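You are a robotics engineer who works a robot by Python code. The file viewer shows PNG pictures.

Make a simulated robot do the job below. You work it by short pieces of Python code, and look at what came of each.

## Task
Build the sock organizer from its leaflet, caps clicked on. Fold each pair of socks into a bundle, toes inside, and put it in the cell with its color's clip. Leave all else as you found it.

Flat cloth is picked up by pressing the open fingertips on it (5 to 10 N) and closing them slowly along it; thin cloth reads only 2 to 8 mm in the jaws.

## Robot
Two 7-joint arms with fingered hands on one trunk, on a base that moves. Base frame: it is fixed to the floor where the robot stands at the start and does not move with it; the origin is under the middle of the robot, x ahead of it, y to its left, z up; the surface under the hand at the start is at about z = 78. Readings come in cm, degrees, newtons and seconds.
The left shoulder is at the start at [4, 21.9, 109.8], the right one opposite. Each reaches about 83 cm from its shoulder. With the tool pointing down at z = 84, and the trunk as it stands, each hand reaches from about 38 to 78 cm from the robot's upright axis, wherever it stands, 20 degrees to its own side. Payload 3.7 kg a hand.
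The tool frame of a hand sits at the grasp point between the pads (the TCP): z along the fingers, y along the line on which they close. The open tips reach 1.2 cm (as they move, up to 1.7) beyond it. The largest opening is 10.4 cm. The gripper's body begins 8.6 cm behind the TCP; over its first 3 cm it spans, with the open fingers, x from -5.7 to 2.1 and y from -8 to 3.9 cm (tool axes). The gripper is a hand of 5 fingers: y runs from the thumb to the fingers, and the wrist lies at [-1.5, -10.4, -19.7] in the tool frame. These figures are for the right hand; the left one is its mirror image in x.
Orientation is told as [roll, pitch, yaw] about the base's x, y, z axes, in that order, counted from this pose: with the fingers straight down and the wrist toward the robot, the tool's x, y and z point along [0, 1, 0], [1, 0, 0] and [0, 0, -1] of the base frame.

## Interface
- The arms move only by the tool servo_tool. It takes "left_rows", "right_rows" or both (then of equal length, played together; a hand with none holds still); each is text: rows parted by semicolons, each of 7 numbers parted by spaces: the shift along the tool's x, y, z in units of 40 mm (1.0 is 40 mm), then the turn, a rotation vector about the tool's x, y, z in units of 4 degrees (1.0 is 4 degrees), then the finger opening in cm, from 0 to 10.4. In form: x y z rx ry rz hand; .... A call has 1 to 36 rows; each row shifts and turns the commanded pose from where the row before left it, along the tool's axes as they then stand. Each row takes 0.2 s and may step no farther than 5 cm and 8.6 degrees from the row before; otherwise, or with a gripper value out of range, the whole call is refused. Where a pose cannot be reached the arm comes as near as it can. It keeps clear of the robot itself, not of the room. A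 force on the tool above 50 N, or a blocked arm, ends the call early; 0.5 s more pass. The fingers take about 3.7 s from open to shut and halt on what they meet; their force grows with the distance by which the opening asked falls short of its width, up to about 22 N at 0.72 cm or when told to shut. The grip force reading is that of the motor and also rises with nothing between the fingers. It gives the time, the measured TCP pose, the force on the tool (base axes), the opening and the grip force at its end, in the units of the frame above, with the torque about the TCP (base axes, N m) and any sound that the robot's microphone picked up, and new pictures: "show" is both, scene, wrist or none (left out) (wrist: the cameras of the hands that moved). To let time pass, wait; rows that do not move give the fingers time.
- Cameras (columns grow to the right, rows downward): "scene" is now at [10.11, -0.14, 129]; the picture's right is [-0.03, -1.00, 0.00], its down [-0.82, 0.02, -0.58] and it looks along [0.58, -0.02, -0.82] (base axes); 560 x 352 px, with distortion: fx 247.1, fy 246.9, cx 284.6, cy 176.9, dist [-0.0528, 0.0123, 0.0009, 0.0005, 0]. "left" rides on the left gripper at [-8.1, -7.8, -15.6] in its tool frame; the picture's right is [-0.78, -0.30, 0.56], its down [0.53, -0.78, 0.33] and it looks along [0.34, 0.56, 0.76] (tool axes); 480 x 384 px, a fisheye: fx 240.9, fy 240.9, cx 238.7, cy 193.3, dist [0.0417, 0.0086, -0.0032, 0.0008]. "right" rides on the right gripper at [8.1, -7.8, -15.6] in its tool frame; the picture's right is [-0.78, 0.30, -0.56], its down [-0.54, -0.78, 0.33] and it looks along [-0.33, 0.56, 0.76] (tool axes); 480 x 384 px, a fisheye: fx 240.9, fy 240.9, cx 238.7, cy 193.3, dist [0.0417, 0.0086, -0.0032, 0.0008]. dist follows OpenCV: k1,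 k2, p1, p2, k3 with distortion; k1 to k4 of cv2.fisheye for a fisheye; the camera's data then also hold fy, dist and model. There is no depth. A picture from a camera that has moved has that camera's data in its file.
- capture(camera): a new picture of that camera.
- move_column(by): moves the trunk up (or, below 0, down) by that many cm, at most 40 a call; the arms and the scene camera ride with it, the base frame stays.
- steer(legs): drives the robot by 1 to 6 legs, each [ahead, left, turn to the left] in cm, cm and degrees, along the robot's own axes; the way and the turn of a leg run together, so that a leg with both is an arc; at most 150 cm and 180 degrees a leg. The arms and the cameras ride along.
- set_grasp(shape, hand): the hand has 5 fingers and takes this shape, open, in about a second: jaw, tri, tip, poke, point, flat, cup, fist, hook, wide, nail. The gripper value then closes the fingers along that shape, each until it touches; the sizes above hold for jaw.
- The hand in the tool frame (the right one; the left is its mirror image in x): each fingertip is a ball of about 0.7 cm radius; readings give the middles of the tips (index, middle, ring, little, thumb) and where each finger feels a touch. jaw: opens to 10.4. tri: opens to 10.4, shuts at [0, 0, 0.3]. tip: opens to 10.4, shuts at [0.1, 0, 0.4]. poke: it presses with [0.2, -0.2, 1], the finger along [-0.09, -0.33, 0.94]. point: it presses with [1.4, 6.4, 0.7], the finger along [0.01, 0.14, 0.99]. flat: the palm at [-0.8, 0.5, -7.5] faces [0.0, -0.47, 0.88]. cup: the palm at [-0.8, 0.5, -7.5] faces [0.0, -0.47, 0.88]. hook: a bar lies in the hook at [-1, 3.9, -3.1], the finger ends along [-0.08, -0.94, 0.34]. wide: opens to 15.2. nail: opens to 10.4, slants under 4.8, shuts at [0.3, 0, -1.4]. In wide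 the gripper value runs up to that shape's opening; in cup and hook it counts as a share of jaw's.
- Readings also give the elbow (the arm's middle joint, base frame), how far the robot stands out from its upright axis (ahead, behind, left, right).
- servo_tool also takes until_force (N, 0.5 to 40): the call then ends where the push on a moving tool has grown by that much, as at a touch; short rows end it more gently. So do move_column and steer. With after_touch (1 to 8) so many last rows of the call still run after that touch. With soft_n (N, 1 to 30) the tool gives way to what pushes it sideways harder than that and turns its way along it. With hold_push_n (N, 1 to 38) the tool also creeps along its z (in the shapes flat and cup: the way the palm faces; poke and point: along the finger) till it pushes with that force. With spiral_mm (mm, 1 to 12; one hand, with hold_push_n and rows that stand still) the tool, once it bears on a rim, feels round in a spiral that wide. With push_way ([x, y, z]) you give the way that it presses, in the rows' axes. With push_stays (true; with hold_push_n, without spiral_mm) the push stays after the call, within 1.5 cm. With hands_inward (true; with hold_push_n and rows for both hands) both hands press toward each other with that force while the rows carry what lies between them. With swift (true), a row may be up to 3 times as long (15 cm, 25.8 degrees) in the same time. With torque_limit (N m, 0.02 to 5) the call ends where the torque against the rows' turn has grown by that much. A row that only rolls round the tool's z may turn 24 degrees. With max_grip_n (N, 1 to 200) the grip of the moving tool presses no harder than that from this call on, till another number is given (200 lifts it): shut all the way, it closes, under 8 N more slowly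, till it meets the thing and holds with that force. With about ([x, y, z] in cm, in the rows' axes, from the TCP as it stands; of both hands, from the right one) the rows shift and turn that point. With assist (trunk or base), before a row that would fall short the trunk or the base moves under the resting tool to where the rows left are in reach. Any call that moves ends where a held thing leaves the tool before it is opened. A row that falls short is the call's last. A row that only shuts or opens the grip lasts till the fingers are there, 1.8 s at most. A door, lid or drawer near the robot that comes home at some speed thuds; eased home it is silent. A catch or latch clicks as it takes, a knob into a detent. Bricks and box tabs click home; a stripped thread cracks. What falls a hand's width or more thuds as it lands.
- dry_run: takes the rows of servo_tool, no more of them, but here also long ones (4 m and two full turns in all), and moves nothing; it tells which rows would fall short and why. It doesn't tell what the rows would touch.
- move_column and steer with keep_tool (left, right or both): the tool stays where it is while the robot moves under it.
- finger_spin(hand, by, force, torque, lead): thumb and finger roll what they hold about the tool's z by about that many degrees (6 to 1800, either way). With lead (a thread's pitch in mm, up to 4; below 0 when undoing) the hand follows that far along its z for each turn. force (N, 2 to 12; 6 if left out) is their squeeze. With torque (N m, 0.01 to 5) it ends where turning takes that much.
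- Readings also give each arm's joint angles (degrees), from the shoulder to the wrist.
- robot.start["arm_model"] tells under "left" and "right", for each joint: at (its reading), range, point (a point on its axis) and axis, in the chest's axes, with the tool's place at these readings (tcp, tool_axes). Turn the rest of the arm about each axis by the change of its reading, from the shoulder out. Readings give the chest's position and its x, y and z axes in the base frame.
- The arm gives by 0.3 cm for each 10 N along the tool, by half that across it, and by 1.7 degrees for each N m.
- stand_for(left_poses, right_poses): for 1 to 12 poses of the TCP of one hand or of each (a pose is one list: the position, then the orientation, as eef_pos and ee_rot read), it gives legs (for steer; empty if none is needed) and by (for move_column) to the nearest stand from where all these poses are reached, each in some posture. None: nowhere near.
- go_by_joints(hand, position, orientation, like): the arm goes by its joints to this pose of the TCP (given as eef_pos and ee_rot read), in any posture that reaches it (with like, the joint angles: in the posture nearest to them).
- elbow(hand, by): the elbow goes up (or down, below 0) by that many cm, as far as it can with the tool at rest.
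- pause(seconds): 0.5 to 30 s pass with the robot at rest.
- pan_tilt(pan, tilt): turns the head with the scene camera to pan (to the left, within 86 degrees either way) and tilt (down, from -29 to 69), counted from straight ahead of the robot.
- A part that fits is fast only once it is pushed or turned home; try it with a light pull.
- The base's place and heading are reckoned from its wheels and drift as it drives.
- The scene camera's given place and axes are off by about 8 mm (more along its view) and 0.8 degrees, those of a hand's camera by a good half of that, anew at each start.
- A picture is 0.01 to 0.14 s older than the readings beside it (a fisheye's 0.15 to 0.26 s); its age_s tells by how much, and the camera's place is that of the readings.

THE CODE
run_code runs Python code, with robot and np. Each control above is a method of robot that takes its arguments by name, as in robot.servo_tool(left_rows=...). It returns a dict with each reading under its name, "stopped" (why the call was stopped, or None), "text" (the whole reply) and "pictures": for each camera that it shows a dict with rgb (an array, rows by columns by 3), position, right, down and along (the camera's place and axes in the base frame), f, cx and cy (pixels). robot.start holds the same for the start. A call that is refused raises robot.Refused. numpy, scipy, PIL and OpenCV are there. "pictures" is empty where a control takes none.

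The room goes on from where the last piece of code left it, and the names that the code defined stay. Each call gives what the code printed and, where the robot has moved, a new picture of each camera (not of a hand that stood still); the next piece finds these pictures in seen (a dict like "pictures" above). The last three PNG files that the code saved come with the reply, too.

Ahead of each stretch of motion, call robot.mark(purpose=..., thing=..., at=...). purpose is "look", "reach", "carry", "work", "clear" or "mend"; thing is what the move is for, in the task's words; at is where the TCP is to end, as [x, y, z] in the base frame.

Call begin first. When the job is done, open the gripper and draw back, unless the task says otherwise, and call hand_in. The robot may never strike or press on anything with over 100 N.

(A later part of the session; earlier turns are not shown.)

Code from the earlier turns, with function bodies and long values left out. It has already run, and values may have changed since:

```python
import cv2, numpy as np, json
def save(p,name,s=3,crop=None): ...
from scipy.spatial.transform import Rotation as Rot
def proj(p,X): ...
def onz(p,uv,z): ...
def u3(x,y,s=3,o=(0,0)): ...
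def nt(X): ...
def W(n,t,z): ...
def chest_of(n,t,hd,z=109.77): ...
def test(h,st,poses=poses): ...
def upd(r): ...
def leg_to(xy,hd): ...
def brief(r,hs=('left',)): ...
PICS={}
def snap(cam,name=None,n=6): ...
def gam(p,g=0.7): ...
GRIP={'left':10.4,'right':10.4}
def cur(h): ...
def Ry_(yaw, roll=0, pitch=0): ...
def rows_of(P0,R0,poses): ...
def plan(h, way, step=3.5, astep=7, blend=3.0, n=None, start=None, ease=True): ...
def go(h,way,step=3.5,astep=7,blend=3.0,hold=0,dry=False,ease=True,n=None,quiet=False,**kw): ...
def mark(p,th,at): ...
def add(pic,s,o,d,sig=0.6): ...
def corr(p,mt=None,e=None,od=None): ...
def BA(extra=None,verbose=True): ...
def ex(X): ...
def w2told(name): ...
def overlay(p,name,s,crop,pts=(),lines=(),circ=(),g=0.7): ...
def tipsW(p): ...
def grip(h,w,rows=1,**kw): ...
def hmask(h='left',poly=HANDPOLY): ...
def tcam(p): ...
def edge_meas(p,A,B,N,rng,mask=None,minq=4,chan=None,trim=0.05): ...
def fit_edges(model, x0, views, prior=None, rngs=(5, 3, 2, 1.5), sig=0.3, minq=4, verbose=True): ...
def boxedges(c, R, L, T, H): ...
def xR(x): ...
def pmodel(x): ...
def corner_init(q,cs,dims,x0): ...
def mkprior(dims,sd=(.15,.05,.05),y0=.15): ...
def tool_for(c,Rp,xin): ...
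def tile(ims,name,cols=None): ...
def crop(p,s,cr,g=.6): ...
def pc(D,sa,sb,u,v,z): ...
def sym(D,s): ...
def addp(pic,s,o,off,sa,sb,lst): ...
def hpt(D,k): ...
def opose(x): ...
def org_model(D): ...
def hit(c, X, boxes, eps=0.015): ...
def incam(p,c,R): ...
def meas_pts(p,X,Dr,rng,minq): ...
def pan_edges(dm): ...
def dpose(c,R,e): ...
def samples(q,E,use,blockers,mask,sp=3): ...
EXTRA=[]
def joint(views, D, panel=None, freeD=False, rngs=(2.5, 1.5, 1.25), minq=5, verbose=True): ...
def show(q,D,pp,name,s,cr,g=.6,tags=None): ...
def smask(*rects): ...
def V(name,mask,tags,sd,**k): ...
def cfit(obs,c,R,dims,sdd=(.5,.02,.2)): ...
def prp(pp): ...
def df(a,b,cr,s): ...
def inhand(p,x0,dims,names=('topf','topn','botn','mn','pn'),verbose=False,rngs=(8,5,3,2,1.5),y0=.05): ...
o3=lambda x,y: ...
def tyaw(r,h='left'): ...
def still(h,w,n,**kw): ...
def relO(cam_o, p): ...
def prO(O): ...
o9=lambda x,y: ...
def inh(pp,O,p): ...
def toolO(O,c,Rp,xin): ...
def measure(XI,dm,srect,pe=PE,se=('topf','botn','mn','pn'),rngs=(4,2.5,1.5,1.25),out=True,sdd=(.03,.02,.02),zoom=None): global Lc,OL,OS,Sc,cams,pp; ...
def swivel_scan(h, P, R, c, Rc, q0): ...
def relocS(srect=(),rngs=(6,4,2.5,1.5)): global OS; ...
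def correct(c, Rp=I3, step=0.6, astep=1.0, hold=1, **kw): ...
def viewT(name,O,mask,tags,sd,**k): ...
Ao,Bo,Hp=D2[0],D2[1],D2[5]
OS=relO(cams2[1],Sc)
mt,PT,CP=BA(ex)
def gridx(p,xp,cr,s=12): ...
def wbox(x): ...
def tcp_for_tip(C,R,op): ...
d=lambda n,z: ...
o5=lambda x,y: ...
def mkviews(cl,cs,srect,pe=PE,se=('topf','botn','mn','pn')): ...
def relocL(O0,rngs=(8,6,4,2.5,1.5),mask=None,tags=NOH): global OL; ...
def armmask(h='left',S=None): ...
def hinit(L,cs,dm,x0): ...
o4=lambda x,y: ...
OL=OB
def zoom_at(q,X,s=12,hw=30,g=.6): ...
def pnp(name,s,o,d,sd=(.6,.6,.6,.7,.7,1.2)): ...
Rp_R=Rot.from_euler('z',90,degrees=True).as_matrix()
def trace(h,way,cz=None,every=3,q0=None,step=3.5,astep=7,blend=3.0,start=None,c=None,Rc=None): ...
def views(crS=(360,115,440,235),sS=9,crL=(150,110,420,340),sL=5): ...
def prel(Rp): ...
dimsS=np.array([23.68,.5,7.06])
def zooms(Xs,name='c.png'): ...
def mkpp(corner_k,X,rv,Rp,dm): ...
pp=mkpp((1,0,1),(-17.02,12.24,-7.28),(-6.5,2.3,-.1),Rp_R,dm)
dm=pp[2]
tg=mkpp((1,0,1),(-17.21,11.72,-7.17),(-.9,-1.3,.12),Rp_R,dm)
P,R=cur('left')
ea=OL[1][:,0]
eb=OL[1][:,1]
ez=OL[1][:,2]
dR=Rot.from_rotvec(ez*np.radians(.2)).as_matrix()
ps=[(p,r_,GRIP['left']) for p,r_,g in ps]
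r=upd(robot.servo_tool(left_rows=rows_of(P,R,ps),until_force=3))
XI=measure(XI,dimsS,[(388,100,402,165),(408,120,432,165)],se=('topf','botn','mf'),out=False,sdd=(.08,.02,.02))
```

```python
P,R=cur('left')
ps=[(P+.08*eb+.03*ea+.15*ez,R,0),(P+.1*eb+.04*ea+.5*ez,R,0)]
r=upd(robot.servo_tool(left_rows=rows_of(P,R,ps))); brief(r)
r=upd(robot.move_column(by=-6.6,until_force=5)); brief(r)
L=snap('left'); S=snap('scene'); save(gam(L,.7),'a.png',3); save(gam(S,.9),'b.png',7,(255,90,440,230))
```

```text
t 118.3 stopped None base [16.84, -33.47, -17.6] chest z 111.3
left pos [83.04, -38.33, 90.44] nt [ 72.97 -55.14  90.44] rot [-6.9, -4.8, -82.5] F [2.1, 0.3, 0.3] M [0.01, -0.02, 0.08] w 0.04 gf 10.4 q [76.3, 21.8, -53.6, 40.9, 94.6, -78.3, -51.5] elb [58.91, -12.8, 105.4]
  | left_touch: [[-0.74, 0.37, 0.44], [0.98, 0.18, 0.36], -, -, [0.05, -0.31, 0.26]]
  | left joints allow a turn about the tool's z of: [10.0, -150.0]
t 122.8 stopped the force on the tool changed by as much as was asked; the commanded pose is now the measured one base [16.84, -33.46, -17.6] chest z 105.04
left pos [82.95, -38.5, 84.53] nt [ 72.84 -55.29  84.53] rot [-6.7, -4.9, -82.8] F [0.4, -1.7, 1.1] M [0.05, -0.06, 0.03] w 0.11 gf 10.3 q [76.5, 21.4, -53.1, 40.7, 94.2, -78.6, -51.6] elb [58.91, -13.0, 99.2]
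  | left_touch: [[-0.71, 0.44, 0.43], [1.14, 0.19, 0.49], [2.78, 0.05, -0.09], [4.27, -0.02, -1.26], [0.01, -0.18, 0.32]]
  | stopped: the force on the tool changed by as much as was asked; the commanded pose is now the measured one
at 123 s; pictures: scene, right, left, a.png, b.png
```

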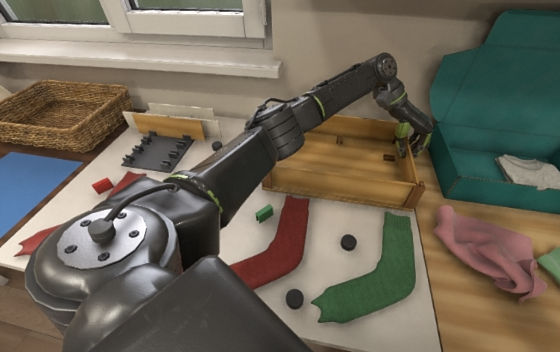

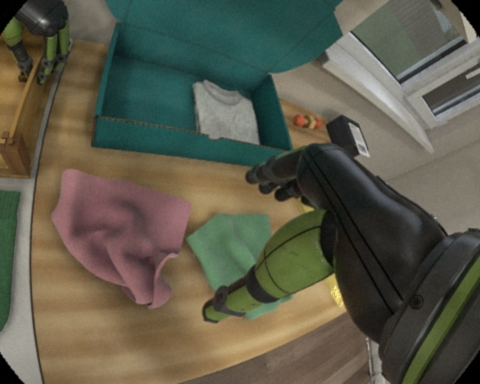

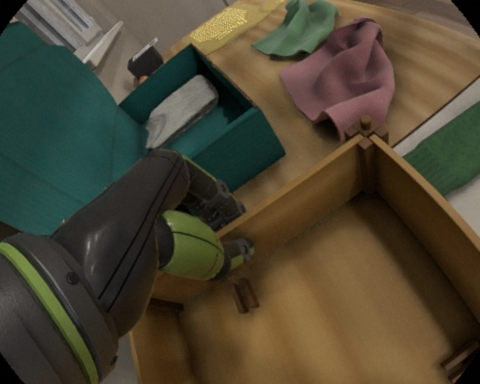

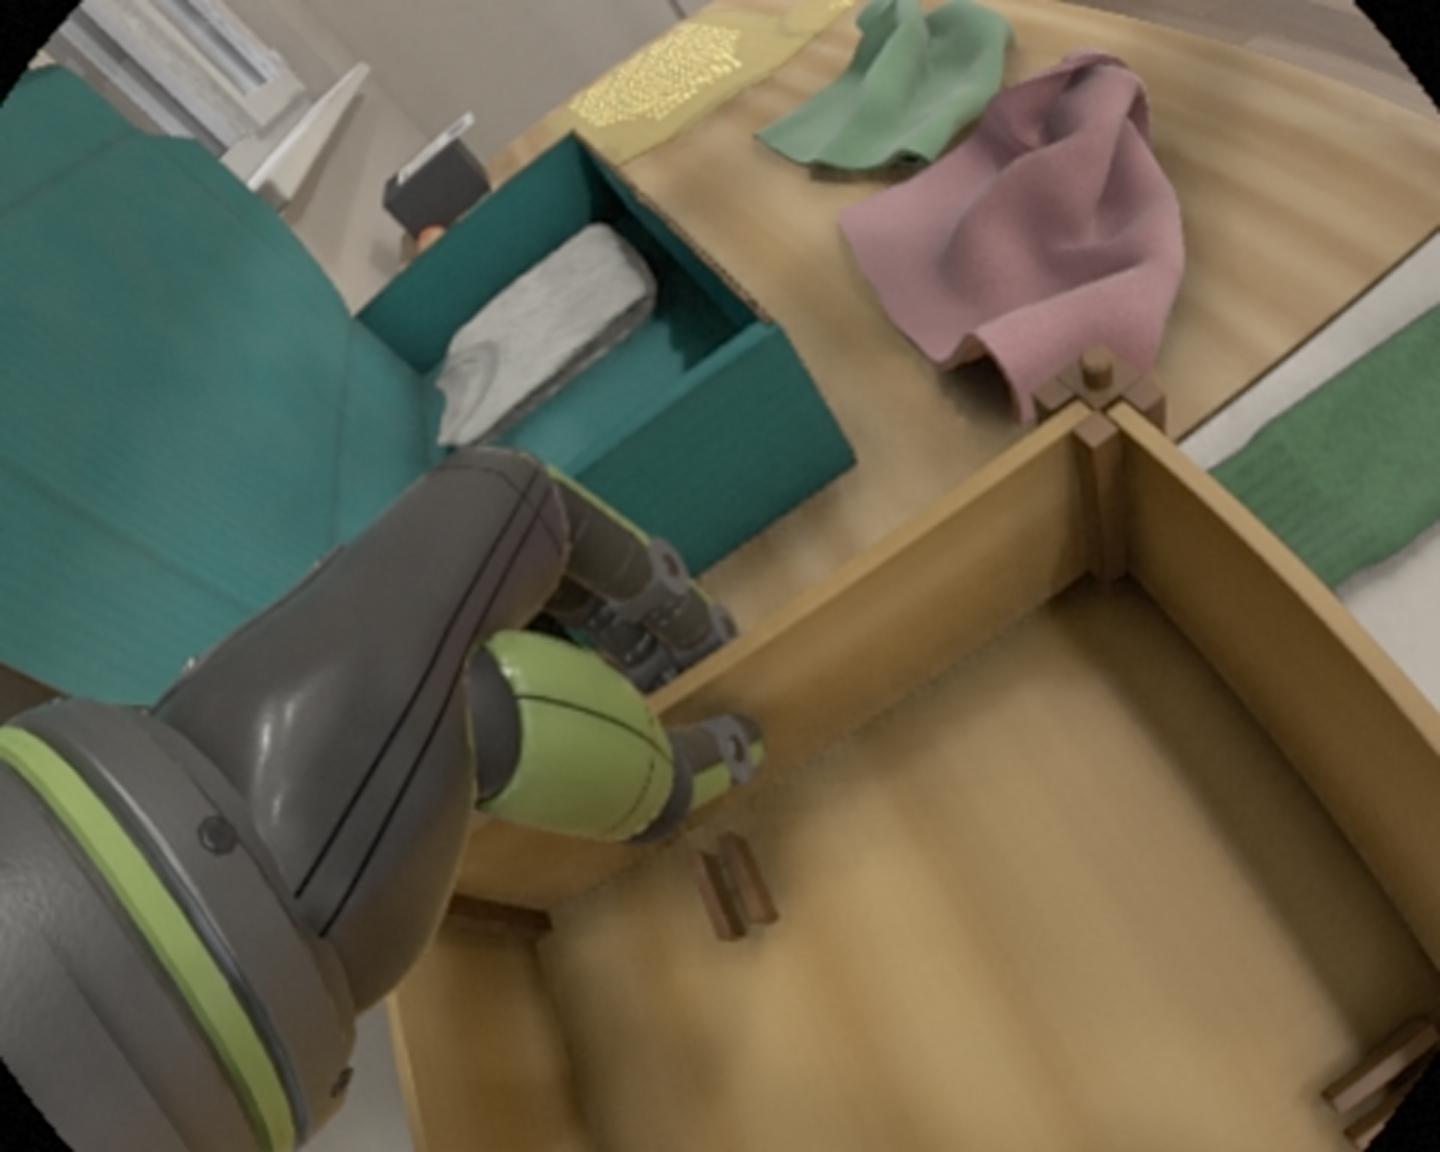

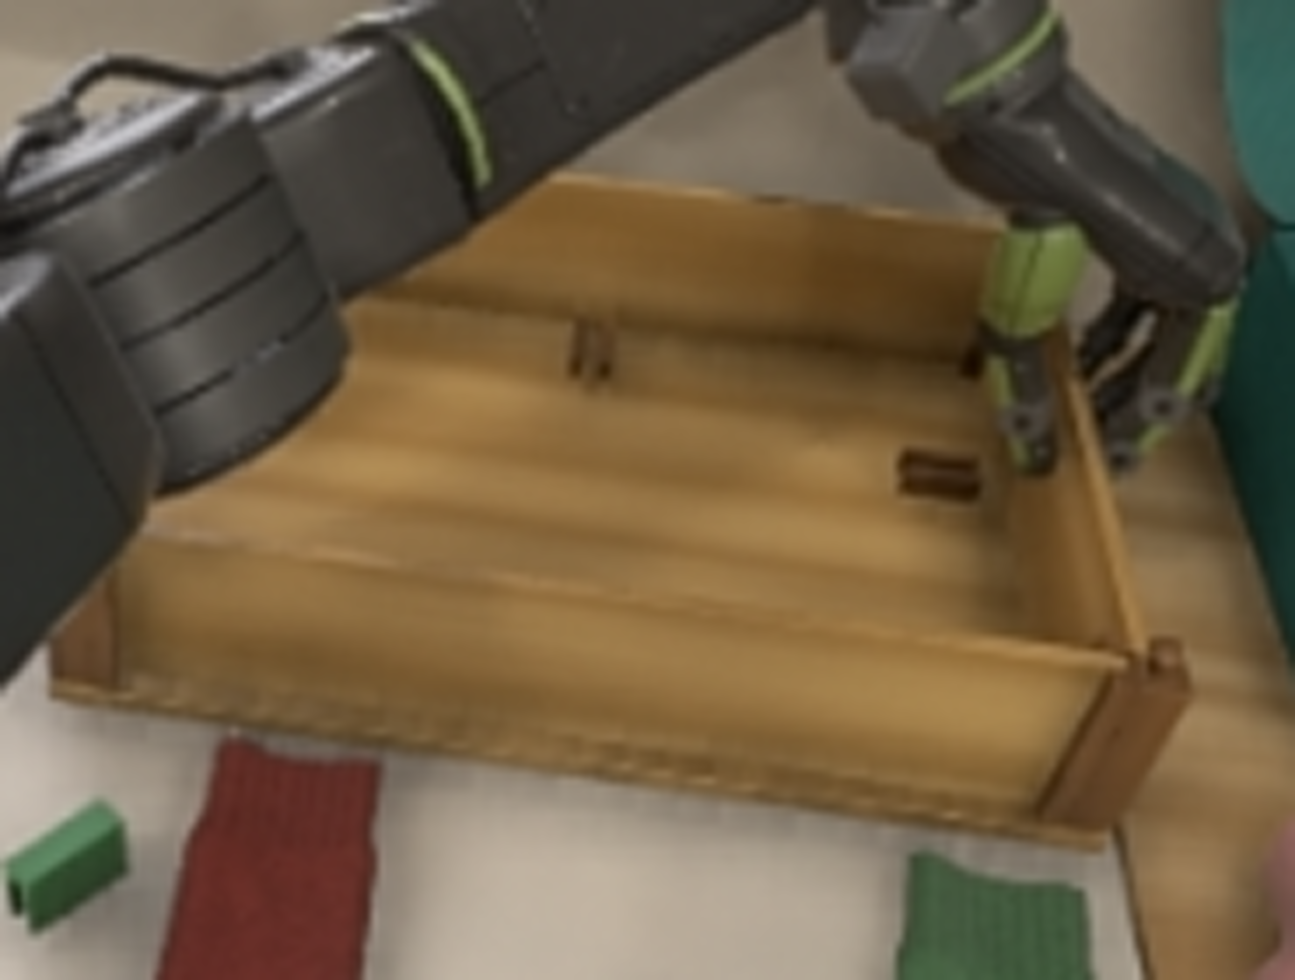

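```python
EXTRA.append(np.array([[-Ao-.25,-11.82,-7.06],[-Ao+.25,11.82,0]]))
Rr=snap('right'); L=snap('left'); S=snap('scene')
def grid_tool(p,L,xs,name,s,hw,off=np.zeros(3)):
    q=corr(p); T=lambda y,z:L['tcp']+off+L['R']@np.array([xs,y,z])
    u=proj(q,T(1,-3)); cr=(int(max(0,u[0]-hw)),int(max(0,u[1]-hw)),int(max(0,u[0]-hw))+2*hw,int(max(0,u[1]-hw))+2*hw)
    lines=[(T(y,1),T(y,-8),(0,255,255) if y==0 else (0,120,160)) for y in range(-4,7,1)]+[(T(-4,z),T(6,z),(0,255,255) if z==0 else (0,120,160)) for z in range(-8,2,1)]
    pts=[L['tcp']+off+L['R']@t for t in L['tips']]
    return overlay(q,name,s,cr,lines=lines,pts=pts,g=.55)
offS=(OS[0]+OS[1]@np.array([-Ao,0,-5]))-(OL[0]+OL[1]@np.array([-Ao,0,-5])); print(offS)
tile([grid_tool(S,L,-.55,None,14,28,offS),grid_tool(Rr,L,-.55,None,9,43,offS)],'a.png')
save(gam(Rr,.55),'b.png',9,(0,0,100,120))
```

```text
[ 0.11  0.51 -0.43]
at 123 s; pictures: a.png, b.png
```

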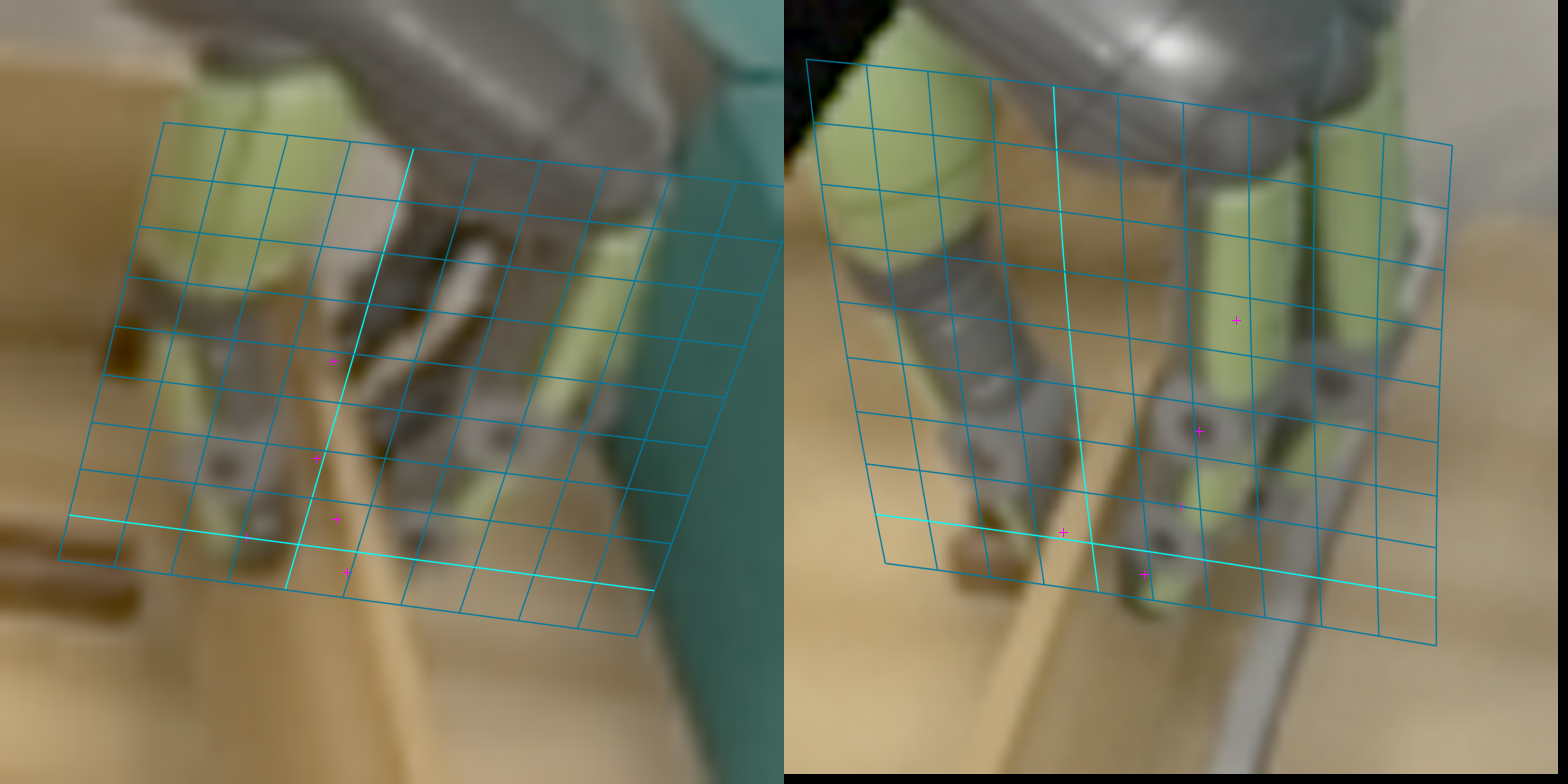

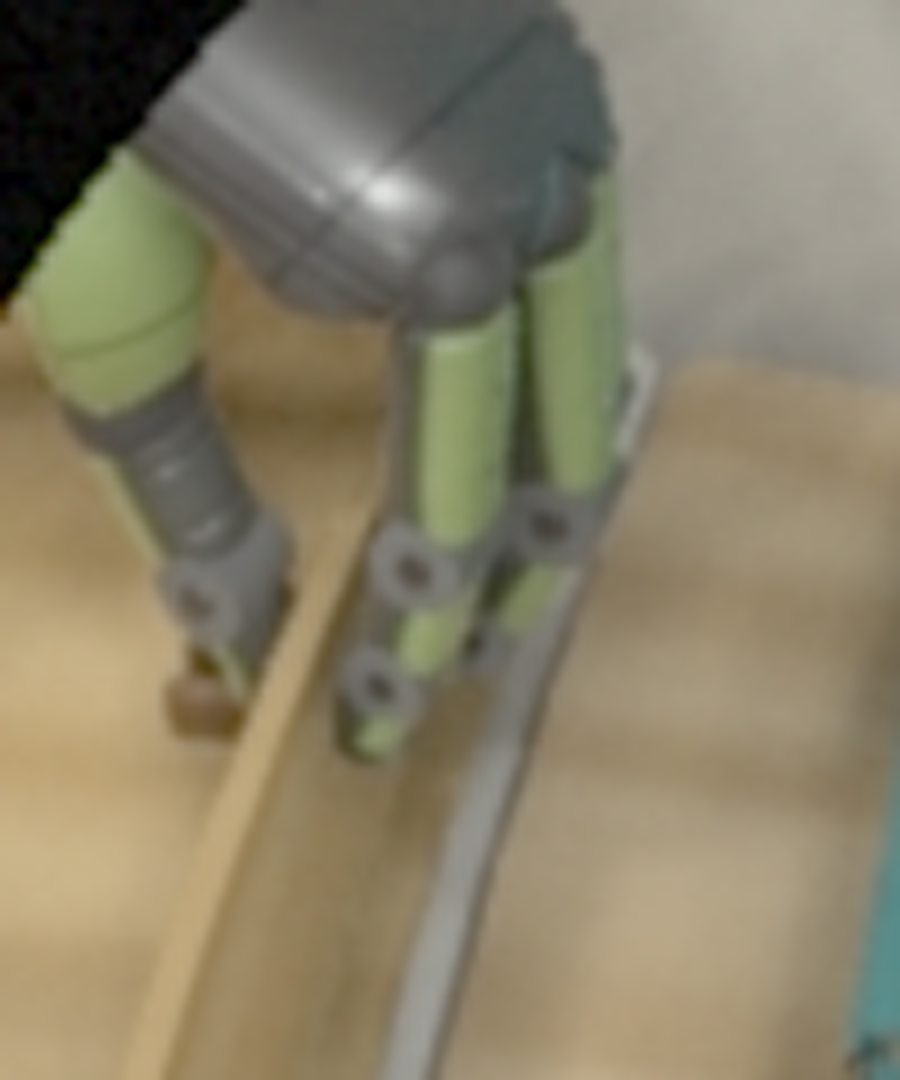

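```python
P,R=cur('left')
mark('clear','short wall',P+[0,0,8])
grip('left',2.2,1)
r=upd(robot.move_column(by=8)); brief(r)
for k in ['w4tR','w4tL','d1tR','d1tL','d1n','d2tR','d2tL','d2n']: print(k,nt(PT[k]))
S=snap('scene'); save(gam(S,.9),'b.png',7,(255,90,440,230))
way=[(W(69,-42,95),Ry_(-85)),(W(64,-20,96),Ry_(-45)),(W(69,8,94),Ry_(-4)),(W(72.6,15,90),Ry_(0))]
trace('left',way+[(W(73,15,84.5),Ry_(0))]); go('left',way+[(W(73,15,84.5),Ry_(0))],dry=True);
```

```text
t 123.9 stopped None base [16.84, -33.47, -17.6] chest z 105.04
left pos [82.94, -38.47, 84.45] nt [ 72.84 -55.26  84.45] rot [-6.8, -4.9, -82.7] F [-0.1, -0.4, 0.0] M [0.07, -0.03, 0.02] w 2.23 gf 0.0 q [76.4, 21.5, -53.1, 40.8, 94.2, -78.6, -51.6] elb [58.91, -13.0, 99.2]
  | left_mean force: [-0.01, -0.84, 0.59]
  | right_mean force: [-0.05, -0.06, 0.02]
  | left joints allow a turn about the tool's z of: [10.0, -150.0]
  tips [[-0.57, 1.91, 0.38], [1.09, 1.89, 0.37], [2.63, 1.83, -0.04], [4.26, 1.98, -1.14], [-0.02, -1.93, 0.37]]
t 125.5 stopped None base [16.84, -33.47, -17.6] chest z 113.27
left pos [83.0, -38.49, 92.42] nt [ 72.9  -55.29  92.42] rot [-6.8, -5.0, -82.7] F [-0.1, -0.2, 0.1] M [0.03, -0.03, 0.01] w 2.23 gf 0.0 q [76.3, 21.7, -53.8, 40.9, 94.9, -78.1, -51.7] elb [58.91, -12.89, 107.41]
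w4tR [74.32  3.4  84.99]
w4tL [73.55 26.73 84.97]
d1tR [76.96 -1.03 83.94]
d1tL [75.76 32.2  83.96]
d1n [76.25 15.6  84.  ]
d2tR [83.25  3.63 83.98]
d2tL [82.6  27.23 83.95]
d2n [82.54 11.7  80.96]
0 [ 73. -54.  93.] [ 75  25 -54  46  94 -78 -49] err 0.02 mg 37
3 [ 70. -45.  94.] [ 68  46 -53  80  91 -75 -30] err 0.03 mg 40
6 [ 67. -35.  95.] [ 61  66 -50 101  90 -69 -13] err 0.02 mg 43
9 [ 65. -25.  96.] [ 55  90 -51 115  91 -57   1] err 0.02 mg 29
12 [ 65. -15.  96.] [ 55 108 -59 117  95 -46   5] err 0.01 mg 27
15 [67. -5. 95.] [ 56 115 -67 108  99 -40   3] err 0.01 mg 32
18 [69.  5. 94.] [ 56 117 -73  95 102 -38   2] err 0.01 mg 30
21 [72. 14. 90.] [ 60 108 -81  74 111 -37 -10] err 0.04 mg 39
24 [73. 15. 84.] [ 62 102 -92  66 121 -30 -19] err 0.01 mg 43
25 every row is in reach
left fingertips at the last pose, as now bent (base frame): [[70.0, 30.0, 84.2], [69.7, 31.7, 84.2], [69.3, 33.2, 84.6], [69.2, 34.8, 85.8], [66.3, 29.8, 84.3]]
at 126 s; pictures: scene, right, left, b.png
```

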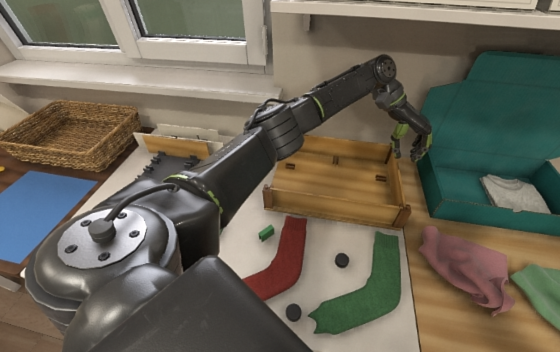

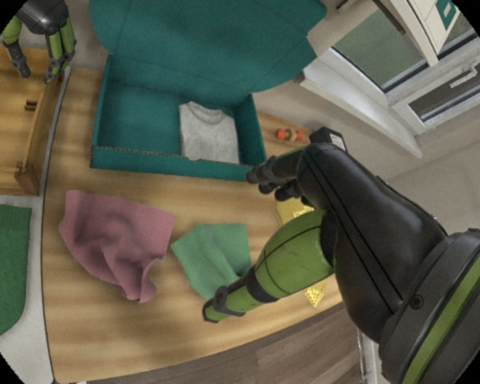

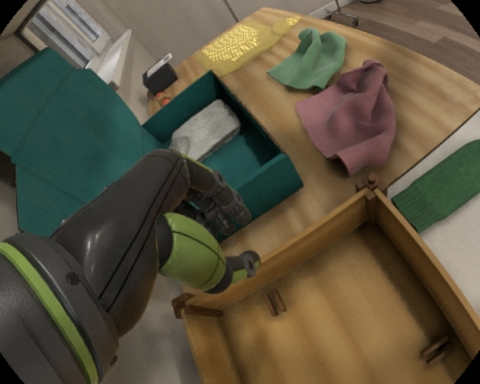

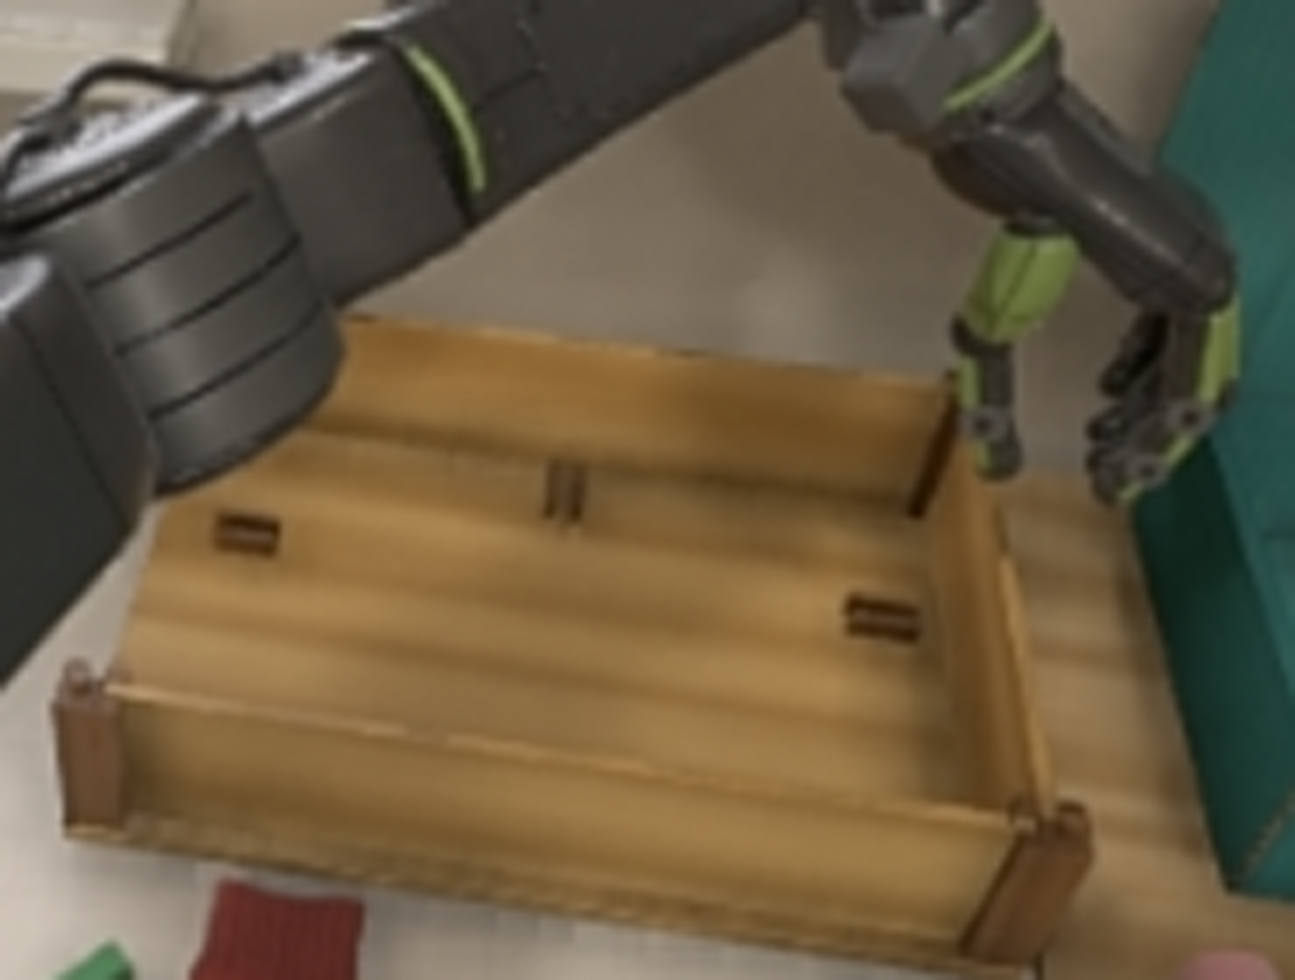

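```python
mark('reach','short wall',W(73,15,84.6))
way=[(W(69,-42,95),Ry_(-85)),(W(64,-20,96),Ry_(-45)),(W(69,8,94),Ry_(-4)),(W(72.3,15,88.5),Ry_(1.9))]
r=go('left',way,step=4.2,astep=8,hold=1)
L=snap('left','L20'); S=snap('scene','S20')
overlay(corr(L),'a.png',4,(100,20,420,320),pts=[PT[k] for k in ['w4tR','w4tL','d1tR','d1tL','d1n','d2tR','d2tL','d2n','cap4','rkR','rkL']]+list(tipsW(L)),g=.7); save(gam(S,.9),'b.png',9,(115,85,245,195))
```

```text
t 130.7 stopped None base [16.84, -33.47, -17.6] chest z 113.25
left pos [67.45, 30.05, 88.53] nt [72.3  14.99 88.53] rot [0.2, 0.0, 14.2] F [0.0, -0.2, 0.1] M [0.03, 0.01, 0.03] w 2.23 gf 0.0 q [56.1, 107.0, -81.4, 72.0, 112.8, -33.6, -9.3] elb [31.31, 17.49, 117.68]
  | left joints allow a turn about the tool's z of: [50.0, 0.0]
at 131 s; pictures: scene, left, a.png, b.png
```

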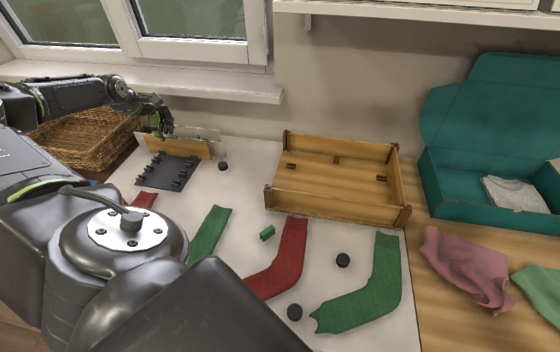

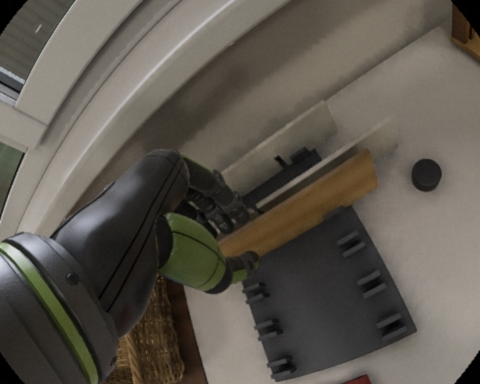

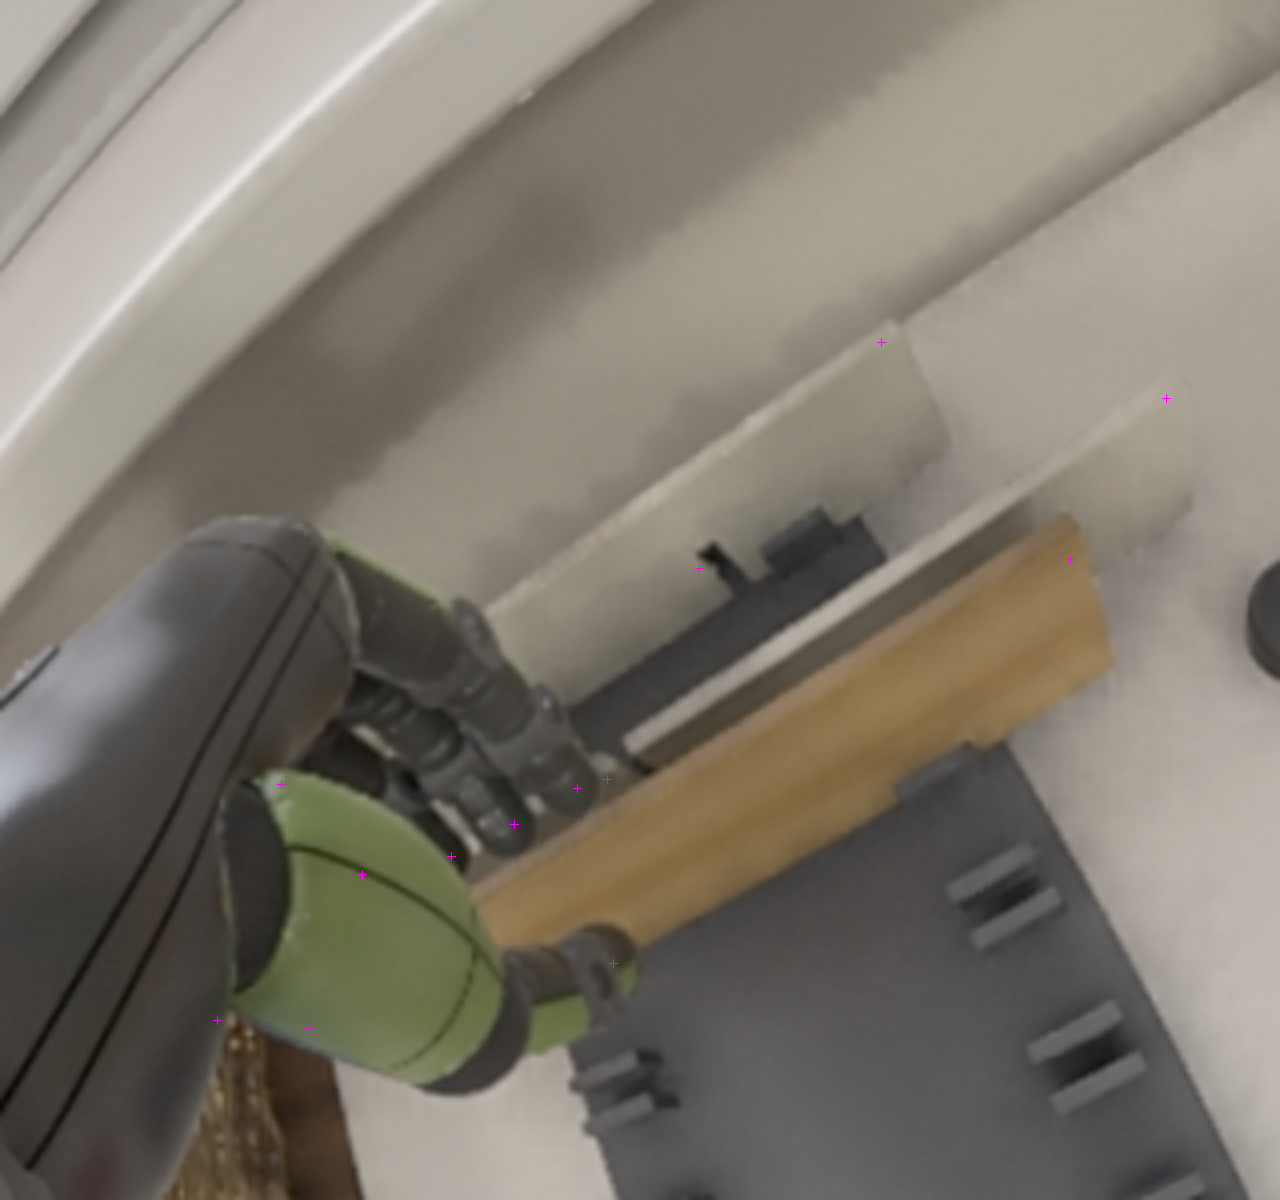

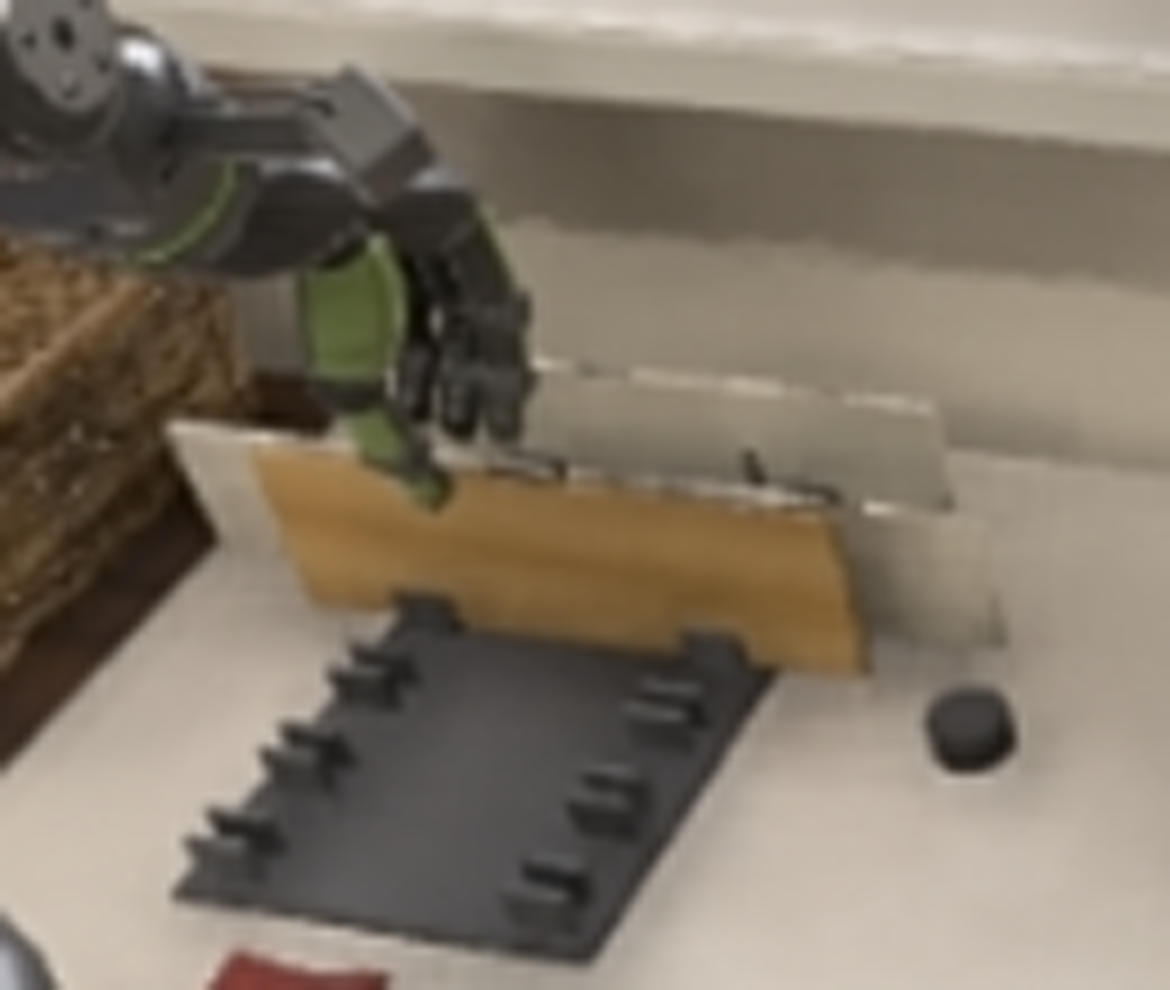

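```python
print({k:nt(v).round(1).tolist() for k,v in PT.items()})
L=PICS['L20']
overlay(corr(L),'a.png',5,(230,80,480,384),pts=[PT[k] for k in PT],g=.7);
```

```text
{'bFL': [58.6, -20.1, 77.8], 'bFR': [59.6, -56.8, 78.2], 'cap2': [34.2, -33.3, 78.2], 'cap3': [47.9, -42.2, 78.2], 'cap4': [72.2, -1.7, 78.2], 'd1n': [76.3, 15.6, 84.0], 'd1tL': [75.8, 32.2, 84.0], 'd1tR': [77.0, -1.0, 83.9], 'd2n': [82.5, 11.7, 81.0], 'd2tL': [82.6, 27.2, 84.0], 'd2tR': [83.2, 3.6, 84.0], 'g1L': [56.6, -5.6, 78.2], 'g1R': [56.4, -11.2, 78.0], 'g2L': [57.8, -50.2, 78.4], 'g2R': [57.5, -55.8, 78.2], 'g2tL': [34.4, -36.3, 78.0], 'g2tR': [31.4, -37.9, 78.2], 'hB': [82.2, -37.7, 79.0], 'hF': [63.5, -38.3, 79.0], 'hL': [76.1, -23.7, 79.0], 'hR': [76.9, -52.0, 79.0], 'mat1': [57.3, 35.6, 77.4], 'mat2': [56.3, 63.8, 77.4], 'r1L': [56.2, 18.1, 78.5], 'r1R': [56.8, 12.6, 78.1], 'r2L': [57.5, -26.6, 78.3], 'r2R': [57.8, -32.2, 78.2], 'r2tL': [32.8, -15.2, 77.8], 'r2tR': [30.1, -17.2, 78.1], 'rc1': [51.7, 20.0, 80.4], 'rc2': [51.1, 18.9, 80.3], 'rc3': [47.7, 21.1, 80.6], 'rc4': [48.4, 22.2, 80.4], 'rkL': [58.6, 22.5, 77.9], 'rkR': [59.1, 6.6, 77.5], 'teal': [66.1, -65.4, 77.5], 'w1bL': [57.4, 31.1, 77.3], 'w1bR': [58.4, -2.1, 77.6], 'w1tL': [57.6, 30.8, 84.9], 'w1tR': [58.6, -2.0, 84.9], 'w2bR': [64.5, -1.8, 78.1], 'w2tL': [61.1, 31.3, 85.0], 'w2tR': [64.8, -1.7, 85.0], 'w3bR': [69.8, 3.2, 77.8], 'w3tL': [69.1, 26.7, 85.0], 'w3tR': [69.9, 3.3, 85.0], 'w4tL': [73.5, 26.7, 85.0], 'w4tR': [74.3, 3.4, 85.0], 'x_bL': [60.8, 31.0, 79.2], 'x_bR': [62.1, -1.8, 78.9], 'x_tR': [67.9, -1.7, 82.7]}
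at 131 s; pictures: a.png
```

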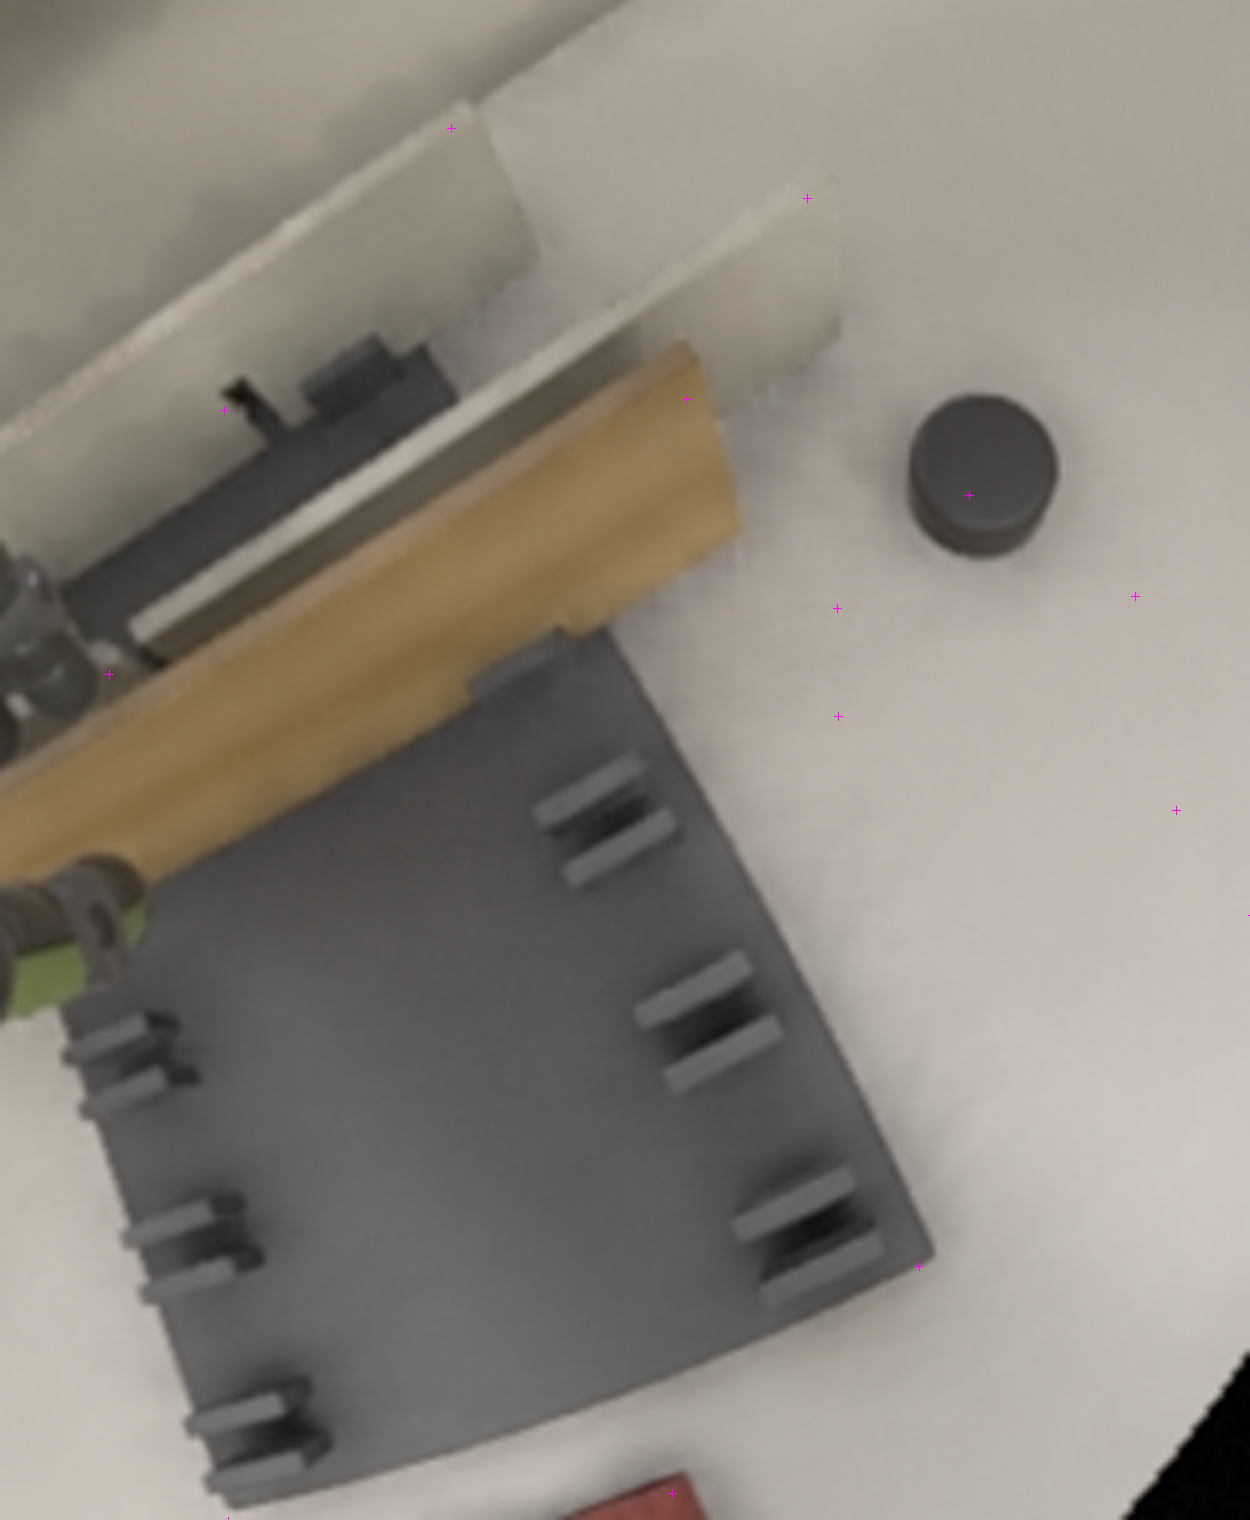

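```python
f2=pnp('L20',5,(230,80),dict(d2tR=(468,103),d2n=(236,385),d1tR=(818,175),d1n=(120,643),cap4=(981,476),rkR=(934,1253),rkL=(232,1510),r1R=(686,1473)))
q=CP['L20']; o=lambda x,y:u3(x,y,5,(230,80))
for nm,uv,z in [('w4 top near R',(697,354),85),('w4 top far R',(680,340),85),('w4 top near mid',(0,797),85),('w4 top far mid',(0,772),85),('w4 bot R',(743,535),77.95),('w4 bot mid',(150,885),77.95),('d1 top near',(143,643),84.05),('d1 top far',(130,625),84.05),('d1 near R',(650,303),84.05),('d1 bot R',(843,322),77.95)]:
    X=onz(q,o(*uv),z); print(nm,nt(X).round(2),'told',nt(f2(X)).round(2))
```

```text
pnp [-0.45  0.59 -0.16 -0.5  -0.25  0.35] [-0.3  0.2  0.   0.2  1.  -0.3  0.2  0.4 -0.  -0.3 -0.1 -1.1 -0.  -0.2 -0.3  1. ]
w4 top near R [74.63  3.37 85.  ] told [74.88  2.81 85.1 ]
w4 top far R [75.04  3.46 85.  ] told [75.29  2.9  85.1 ]
w4 top near mid [74.07 18.72 85.  ] told [74.42 18.17 85.25]
w4 top far mid [74.56 18.56 85.  ] told [74.9  18.01 85.24]
w4 bot R [73.95  3.43 77.95] told [74.18  2.95 78.05]
w4 bot mid [73.42 19.51 77.95] told [73.75 19.03 78.2 ]
d1 top near [76.   15.11 84.05] told [76.31 14.55 84.26]
d1 top far [76.51 15.24 84.05] told [76.83 14.68 84.26]
d1 near R [76.54  3.3  84.05] told [76.79  2.74 84.14]
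d1 bot R [77.   -1.37 77.95] told [77.2  -1.87 78.  ]
at 131 s; pictures: none, as the robot has not moved
```

```python
Rg=Ry_(-1.5,0,-6)
mark('reach','short wall',W(73.8,14.5,84.6))
r=go('left',[(W(74.5,14.5,87.0),Rg,1.4),(W(74.5,14.5,85.55),Rg,1.4)],step=1.2,astep=3,blend=.8,hold=1)
L=snap('left','L21'); save(gam(L,.7),'a.png',6,(170,90,420,300))
```

```text
t 132.6 stopped None base [16.84, -33.47, -17.6] chest z 113.25
left pos [69.76, 30.06, 85.65] nt [74.56 14.51 85.65] rot [-0.1, -6.1, 10.9] F [0.0, 0.0, 1.0] M [0.05, 0.0, 0.05] w 1.4 gf 0.1 q [63.5, 103.2, -92.5, 68.5, 124.0, -24.5, -22.9] elb [32.52, 17.61, 115.6]
  | left_touch: [[-0.72, 1.63, 1.14], -, -, -, -]
  | left joints allow a turn about the tool's z of: [40.0, 0.0]
at 133 s; pictures: scene, left, a.png
```

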